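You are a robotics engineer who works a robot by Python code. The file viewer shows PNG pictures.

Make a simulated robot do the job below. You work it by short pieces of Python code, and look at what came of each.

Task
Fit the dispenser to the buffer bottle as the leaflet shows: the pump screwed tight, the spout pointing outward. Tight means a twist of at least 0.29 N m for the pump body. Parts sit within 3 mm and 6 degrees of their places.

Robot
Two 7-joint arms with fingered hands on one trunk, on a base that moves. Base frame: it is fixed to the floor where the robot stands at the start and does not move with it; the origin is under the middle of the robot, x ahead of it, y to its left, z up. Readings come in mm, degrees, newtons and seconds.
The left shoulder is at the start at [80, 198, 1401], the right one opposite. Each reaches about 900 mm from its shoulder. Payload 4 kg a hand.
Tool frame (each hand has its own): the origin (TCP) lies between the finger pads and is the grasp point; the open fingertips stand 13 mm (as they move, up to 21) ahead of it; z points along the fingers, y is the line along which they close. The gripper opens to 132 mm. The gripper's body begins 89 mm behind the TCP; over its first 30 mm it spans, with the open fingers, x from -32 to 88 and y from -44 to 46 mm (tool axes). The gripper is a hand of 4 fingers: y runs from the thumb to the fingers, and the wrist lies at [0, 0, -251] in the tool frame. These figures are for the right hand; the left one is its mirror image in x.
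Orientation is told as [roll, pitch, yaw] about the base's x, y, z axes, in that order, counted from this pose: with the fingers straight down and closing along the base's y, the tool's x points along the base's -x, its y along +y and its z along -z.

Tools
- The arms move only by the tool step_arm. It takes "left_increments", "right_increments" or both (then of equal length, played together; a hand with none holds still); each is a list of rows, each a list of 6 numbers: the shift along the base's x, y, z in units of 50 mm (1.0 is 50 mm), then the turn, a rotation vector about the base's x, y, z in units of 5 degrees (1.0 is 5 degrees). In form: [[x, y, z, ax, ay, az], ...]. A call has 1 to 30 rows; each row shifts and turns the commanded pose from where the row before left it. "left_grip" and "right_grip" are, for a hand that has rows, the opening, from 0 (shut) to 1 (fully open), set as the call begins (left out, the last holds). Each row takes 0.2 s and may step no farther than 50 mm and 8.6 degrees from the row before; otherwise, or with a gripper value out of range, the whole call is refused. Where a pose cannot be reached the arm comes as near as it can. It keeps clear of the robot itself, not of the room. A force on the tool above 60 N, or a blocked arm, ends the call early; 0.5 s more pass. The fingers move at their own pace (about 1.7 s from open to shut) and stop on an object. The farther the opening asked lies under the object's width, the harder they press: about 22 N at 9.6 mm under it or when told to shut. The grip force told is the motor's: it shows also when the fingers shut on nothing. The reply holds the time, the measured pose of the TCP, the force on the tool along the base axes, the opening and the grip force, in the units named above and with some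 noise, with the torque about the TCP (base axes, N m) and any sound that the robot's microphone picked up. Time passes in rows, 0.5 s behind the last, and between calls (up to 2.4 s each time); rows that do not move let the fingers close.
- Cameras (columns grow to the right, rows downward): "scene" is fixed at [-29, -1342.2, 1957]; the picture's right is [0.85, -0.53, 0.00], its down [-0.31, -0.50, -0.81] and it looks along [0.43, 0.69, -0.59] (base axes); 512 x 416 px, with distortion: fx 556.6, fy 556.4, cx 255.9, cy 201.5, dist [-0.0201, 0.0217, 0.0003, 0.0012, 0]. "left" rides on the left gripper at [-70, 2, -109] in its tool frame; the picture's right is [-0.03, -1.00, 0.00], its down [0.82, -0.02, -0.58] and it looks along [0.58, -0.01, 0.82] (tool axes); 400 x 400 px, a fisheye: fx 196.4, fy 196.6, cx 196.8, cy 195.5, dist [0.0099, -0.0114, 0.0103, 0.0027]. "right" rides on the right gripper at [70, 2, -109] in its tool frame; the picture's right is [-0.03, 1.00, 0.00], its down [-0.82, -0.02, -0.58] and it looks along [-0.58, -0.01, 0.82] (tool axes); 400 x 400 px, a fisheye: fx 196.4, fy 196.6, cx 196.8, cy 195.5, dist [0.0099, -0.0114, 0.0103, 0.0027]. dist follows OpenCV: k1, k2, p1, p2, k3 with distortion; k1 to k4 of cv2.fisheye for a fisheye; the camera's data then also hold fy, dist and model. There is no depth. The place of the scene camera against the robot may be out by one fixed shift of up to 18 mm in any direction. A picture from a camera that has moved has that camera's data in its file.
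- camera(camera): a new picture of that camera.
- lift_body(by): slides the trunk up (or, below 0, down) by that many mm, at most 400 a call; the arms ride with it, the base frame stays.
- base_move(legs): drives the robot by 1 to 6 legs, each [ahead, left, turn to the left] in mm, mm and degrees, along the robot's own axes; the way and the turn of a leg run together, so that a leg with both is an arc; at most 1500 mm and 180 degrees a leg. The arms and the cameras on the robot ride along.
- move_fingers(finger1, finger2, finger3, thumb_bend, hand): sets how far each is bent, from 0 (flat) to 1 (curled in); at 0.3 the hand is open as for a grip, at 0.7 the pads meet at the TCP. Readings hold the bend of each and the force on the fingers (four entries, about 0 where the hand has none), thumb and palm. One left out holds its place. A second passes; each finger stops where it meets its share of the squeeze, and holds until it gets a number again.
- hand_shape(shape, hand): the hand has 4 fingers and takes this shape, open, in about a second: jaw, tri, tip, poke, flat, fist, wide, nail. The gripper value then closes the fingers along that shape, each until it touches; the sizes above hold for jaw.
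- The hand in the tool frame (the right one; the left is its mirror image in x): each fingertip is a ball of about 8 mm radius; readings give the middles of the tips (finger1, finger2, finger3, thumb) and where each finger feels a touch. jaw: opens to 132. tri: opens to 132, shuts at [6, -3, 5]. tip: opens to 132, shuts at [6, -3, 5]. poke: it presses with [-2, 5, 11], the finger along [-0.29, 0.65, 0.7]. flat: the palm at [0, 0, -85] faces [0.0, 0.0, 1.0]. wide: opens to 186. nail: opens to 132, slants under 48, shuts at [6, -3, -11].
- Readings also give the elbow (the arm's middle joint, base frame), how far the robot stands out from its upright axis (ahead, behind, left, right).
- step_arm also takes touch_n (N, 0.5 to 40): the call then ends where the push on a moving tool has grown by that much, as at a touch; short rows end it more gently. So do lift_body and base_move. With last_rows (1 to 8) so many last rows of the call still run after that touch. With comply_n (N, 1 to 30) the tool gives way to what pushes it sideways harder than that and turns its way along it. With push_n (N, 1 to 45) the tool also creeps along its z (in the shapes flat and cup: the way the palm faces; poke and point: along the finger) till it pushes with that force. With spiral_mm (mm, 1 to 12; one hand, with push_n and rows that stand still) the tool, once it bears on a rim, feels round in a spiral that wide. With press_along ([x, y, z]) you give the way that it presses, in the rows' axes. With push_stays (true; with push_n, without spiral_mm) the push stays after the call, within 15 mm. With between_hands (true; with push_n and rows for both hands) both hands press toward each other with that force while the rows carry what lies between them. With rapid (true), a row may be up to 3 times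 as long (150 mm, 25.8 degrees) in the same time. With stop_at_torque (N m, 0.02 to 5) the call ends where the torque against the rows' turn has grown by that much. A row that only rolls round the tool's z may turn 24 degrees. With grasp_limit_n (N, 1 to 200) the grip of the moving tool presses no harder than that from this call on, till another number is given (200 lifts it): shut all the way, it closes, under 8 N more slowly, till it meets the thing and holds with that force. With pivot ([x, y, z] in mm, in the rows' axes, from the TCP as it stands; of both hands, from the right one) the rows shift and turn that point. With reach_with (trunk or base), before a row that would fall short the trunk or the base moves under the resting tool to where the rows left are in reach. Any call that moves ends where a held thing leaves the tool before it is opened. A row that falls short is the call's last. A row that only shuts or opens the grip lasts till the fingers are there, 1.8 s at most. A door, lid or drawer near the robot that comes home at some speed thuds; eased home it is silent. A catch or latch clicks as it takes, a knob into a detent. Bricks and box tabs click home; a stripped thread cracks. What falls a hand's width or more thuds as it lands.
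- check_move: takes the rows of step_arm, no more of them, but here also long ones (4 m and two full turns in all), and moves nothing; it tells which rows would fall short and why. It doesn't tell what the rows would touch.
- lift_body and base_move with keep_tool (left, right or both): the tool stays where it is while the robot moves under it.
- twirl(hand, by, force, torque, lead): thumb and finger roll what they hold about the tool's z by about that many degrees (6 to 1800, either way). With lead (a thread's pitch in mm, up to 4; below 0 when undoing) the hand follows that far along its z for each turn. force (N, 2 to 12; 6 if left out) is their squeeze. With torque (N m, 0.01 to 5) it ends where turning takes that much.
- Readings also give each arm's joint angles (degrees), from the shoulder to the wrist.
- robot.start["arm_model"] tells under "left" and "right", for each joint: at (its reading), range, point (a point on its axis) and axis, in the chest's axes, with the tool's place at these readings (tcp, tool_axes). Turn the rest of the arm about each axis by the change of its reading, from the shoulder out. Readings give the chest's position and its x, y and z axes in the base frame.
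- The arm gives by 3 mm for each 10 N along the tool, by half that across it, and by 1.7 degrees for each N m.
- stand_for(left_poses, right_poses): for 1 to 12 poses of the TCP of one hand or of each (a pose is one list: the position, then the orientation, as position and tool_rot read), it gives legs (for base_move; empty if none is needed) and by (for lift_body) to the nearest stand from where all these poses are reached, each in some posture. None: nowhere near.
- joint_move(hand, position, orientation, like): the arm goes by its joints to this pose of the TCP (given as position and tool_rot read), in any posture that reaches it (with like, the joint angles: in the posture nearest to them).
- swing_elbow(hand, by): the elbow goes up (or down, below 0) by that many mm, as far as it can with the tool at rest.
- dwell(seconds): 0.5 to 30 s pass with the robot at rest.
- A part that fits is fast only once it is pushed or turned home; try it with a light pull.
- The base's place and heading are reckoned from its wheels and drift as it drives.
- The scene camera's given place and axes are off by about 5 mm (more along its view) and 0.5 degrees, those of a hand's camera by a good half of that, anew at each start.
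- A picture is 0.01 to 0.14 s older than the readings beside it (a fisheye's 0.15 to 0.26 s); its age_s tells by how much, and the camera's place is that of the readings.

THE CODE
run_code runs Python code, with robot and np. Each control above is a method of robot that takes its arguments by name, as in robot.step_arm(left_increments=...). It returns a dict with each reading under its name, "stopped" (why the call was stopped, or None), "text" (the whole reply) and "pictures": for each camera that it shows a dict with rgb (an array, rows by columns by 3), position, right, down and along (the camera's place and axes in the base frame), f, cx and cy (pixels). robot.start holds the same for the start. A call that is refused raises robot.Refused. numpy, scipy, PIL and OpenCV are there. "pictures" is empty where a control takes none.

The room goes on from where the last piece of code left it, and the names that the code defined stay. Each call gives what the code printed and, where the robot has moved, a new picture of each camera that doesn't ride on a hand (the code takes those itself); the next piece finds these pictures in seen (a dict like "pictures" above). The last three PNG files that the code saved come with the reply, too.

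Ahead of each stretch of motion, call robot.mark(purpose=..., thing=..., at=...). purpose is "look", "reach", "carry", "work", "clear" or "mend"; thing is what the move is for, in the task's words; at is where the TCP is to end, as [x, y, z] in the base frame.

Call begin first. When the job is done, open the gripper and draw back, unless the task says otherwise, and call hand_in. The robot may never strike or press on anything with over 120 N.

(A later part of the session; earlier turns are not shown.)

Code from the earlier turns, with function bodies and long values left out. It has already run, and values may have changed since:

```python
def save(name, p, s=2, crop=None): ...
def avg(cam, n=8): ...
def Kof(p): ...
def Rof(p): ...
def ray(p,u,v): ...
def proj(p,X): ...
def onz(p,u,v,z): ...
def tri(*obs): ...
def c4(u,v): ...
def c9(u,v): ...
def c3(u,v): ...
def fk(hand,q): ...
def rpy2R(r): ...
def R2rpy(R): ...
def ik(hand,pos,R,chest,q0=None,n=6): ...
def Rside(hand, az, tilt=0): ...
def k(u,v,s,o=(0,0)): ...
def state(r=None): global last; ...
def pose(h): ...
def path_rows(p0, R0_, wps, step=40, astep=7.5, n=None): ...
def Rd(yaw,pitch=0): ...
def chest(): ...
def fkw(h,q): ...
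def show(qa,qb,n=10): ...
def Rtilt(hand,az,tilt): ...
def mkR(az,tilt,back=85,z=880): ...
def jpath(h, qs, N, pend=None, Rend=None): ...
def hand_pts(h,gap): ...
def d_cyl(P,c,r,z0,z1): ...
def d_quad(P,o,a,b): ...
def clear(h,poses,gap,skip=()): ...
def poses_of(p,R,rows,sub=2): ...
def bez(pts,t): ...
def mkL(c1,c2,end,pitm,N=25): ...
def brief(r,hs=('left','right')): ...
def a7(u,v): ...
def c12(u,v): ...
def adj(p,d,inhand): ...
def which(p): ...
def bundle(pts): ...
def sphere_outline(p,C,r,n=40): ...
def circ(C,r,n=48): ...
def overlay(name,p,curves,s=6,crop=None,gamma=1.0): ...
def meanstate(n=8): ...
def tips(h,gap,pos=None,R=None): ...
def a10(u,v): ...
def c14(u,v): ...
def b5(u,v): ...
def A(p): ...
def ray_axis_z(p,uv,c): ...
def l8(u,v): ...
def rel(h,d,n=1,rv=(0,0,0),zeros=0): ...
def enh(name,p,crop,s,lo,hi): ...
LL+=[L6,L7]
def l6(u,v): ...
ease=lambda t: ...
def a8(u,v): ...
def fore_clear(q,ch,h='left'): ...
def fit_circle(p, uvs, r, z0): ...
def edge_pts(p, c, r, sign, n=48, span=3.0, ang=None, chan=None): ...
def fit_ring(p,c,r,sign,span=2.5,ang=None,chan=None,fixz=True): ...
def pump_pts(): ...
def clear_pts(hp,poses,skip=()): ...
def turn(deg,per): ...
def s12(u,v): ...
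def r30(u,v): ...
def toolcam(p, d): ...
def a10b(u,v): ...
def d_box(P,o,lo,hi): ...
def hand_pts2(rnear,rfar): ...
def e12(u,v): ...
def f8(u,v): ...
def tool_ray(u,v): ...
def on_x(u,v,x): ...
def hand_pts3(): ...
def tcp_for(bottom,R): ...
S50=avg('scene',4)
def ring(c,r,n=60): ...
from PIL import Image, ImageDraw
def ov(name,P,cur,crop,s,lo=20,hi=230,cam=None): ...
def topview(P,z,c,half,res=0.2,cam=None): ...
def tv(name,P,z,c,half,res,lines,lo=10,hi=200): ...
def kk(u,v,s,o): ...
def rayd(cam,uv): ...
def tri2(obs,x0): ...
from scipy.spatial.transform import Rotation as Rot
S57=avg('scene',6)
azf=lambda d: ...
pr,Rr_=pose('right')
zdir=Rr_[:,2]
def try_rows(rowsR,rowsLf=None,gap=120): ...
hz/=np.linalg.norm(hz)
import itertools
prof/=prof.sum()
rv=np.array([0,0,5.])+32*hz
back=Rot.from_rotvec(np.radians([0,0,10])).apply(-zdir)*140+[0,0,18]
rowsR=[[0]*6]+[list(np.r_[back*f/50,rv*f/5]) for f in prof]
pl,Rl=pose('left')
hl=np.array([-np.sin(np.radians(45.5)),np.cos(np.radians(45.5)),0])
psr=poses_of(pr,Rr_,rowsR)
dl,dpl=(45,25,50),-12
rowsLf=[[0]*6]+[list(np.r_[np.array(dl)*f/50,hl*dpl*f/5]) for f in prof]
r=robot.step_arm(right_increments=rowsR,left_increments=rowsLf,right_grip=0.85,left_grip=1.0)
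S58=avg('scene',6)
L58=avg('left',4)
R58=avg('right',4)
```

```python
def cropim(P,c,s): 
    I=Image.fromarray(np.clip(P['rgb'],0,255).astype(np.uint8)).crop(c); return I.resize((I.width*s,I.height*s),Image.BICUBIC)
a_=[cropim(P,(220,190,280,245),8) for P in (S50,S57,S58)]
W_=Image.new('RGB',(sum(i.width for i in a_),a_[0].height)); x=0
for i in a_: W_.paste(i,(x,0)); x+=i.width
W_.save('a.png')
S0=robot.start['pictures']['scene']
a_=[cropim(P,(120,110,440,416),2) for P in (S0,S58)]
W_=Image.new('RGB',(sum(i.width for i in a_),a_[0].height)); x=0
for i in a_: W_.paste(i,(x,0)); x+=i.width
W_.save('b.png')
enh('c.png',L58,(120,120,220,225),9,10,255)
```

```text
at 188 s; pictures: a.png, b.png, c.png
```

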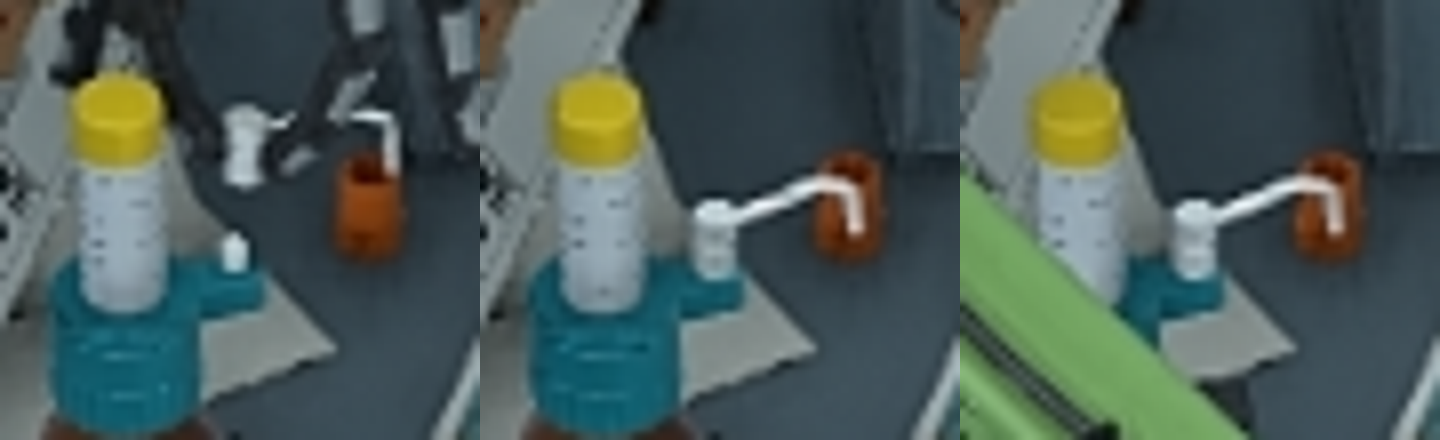

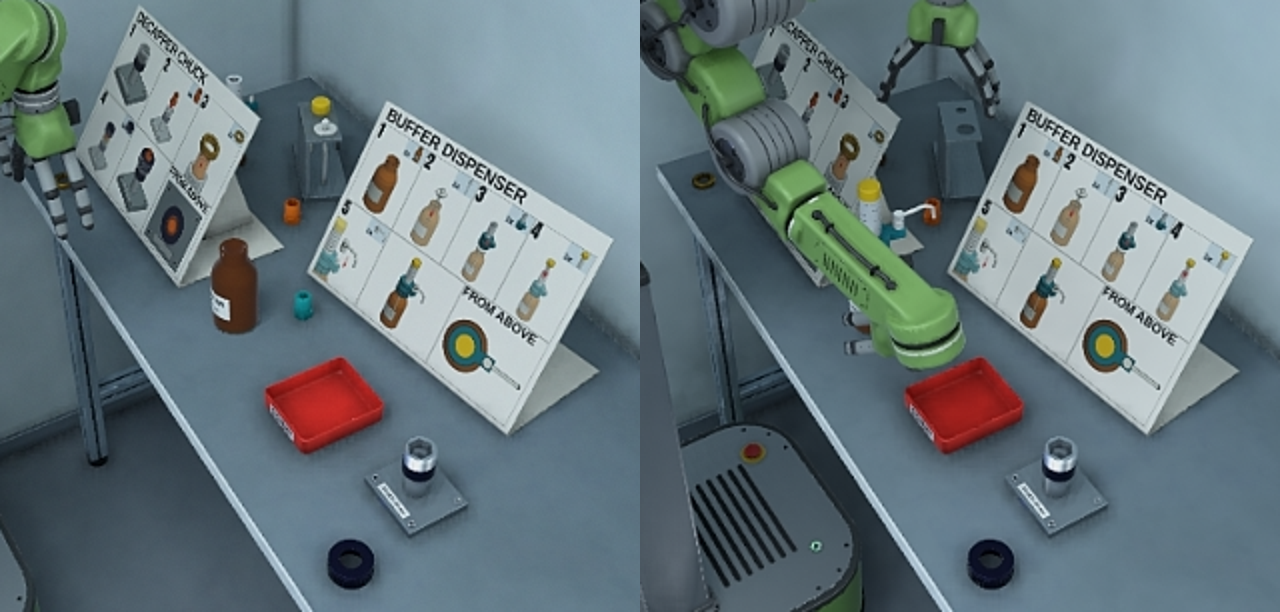

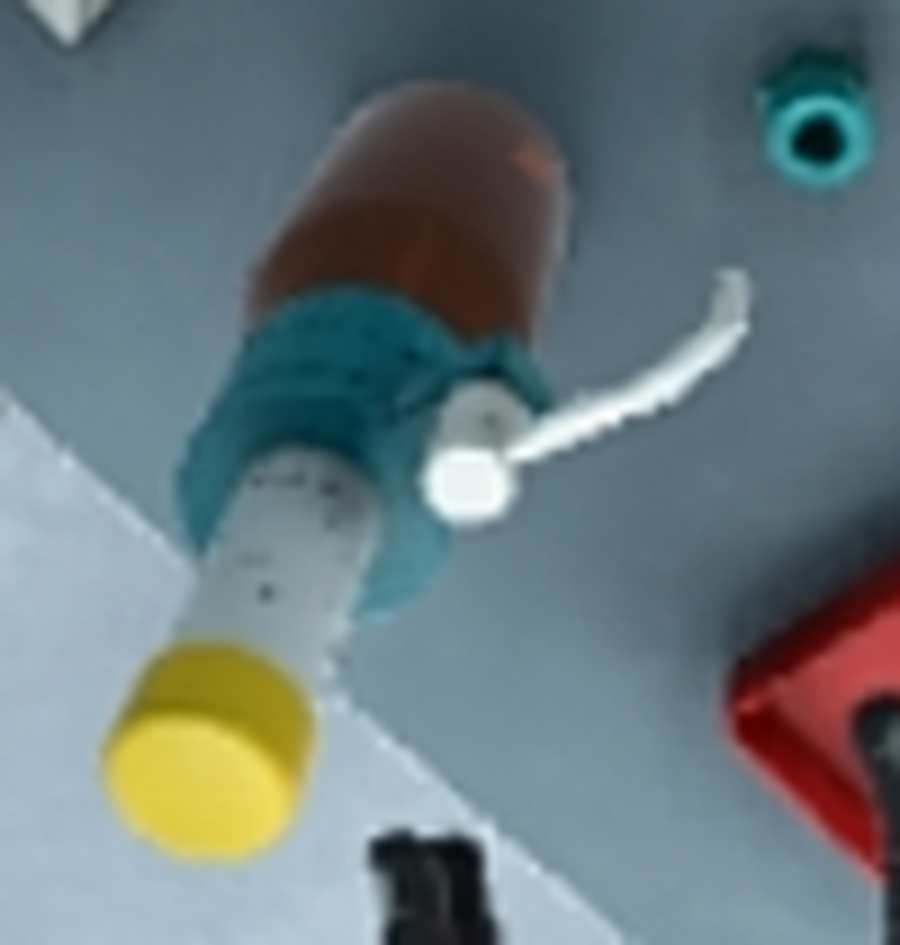

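Request:
hand_in()

```text
Handed in.
```

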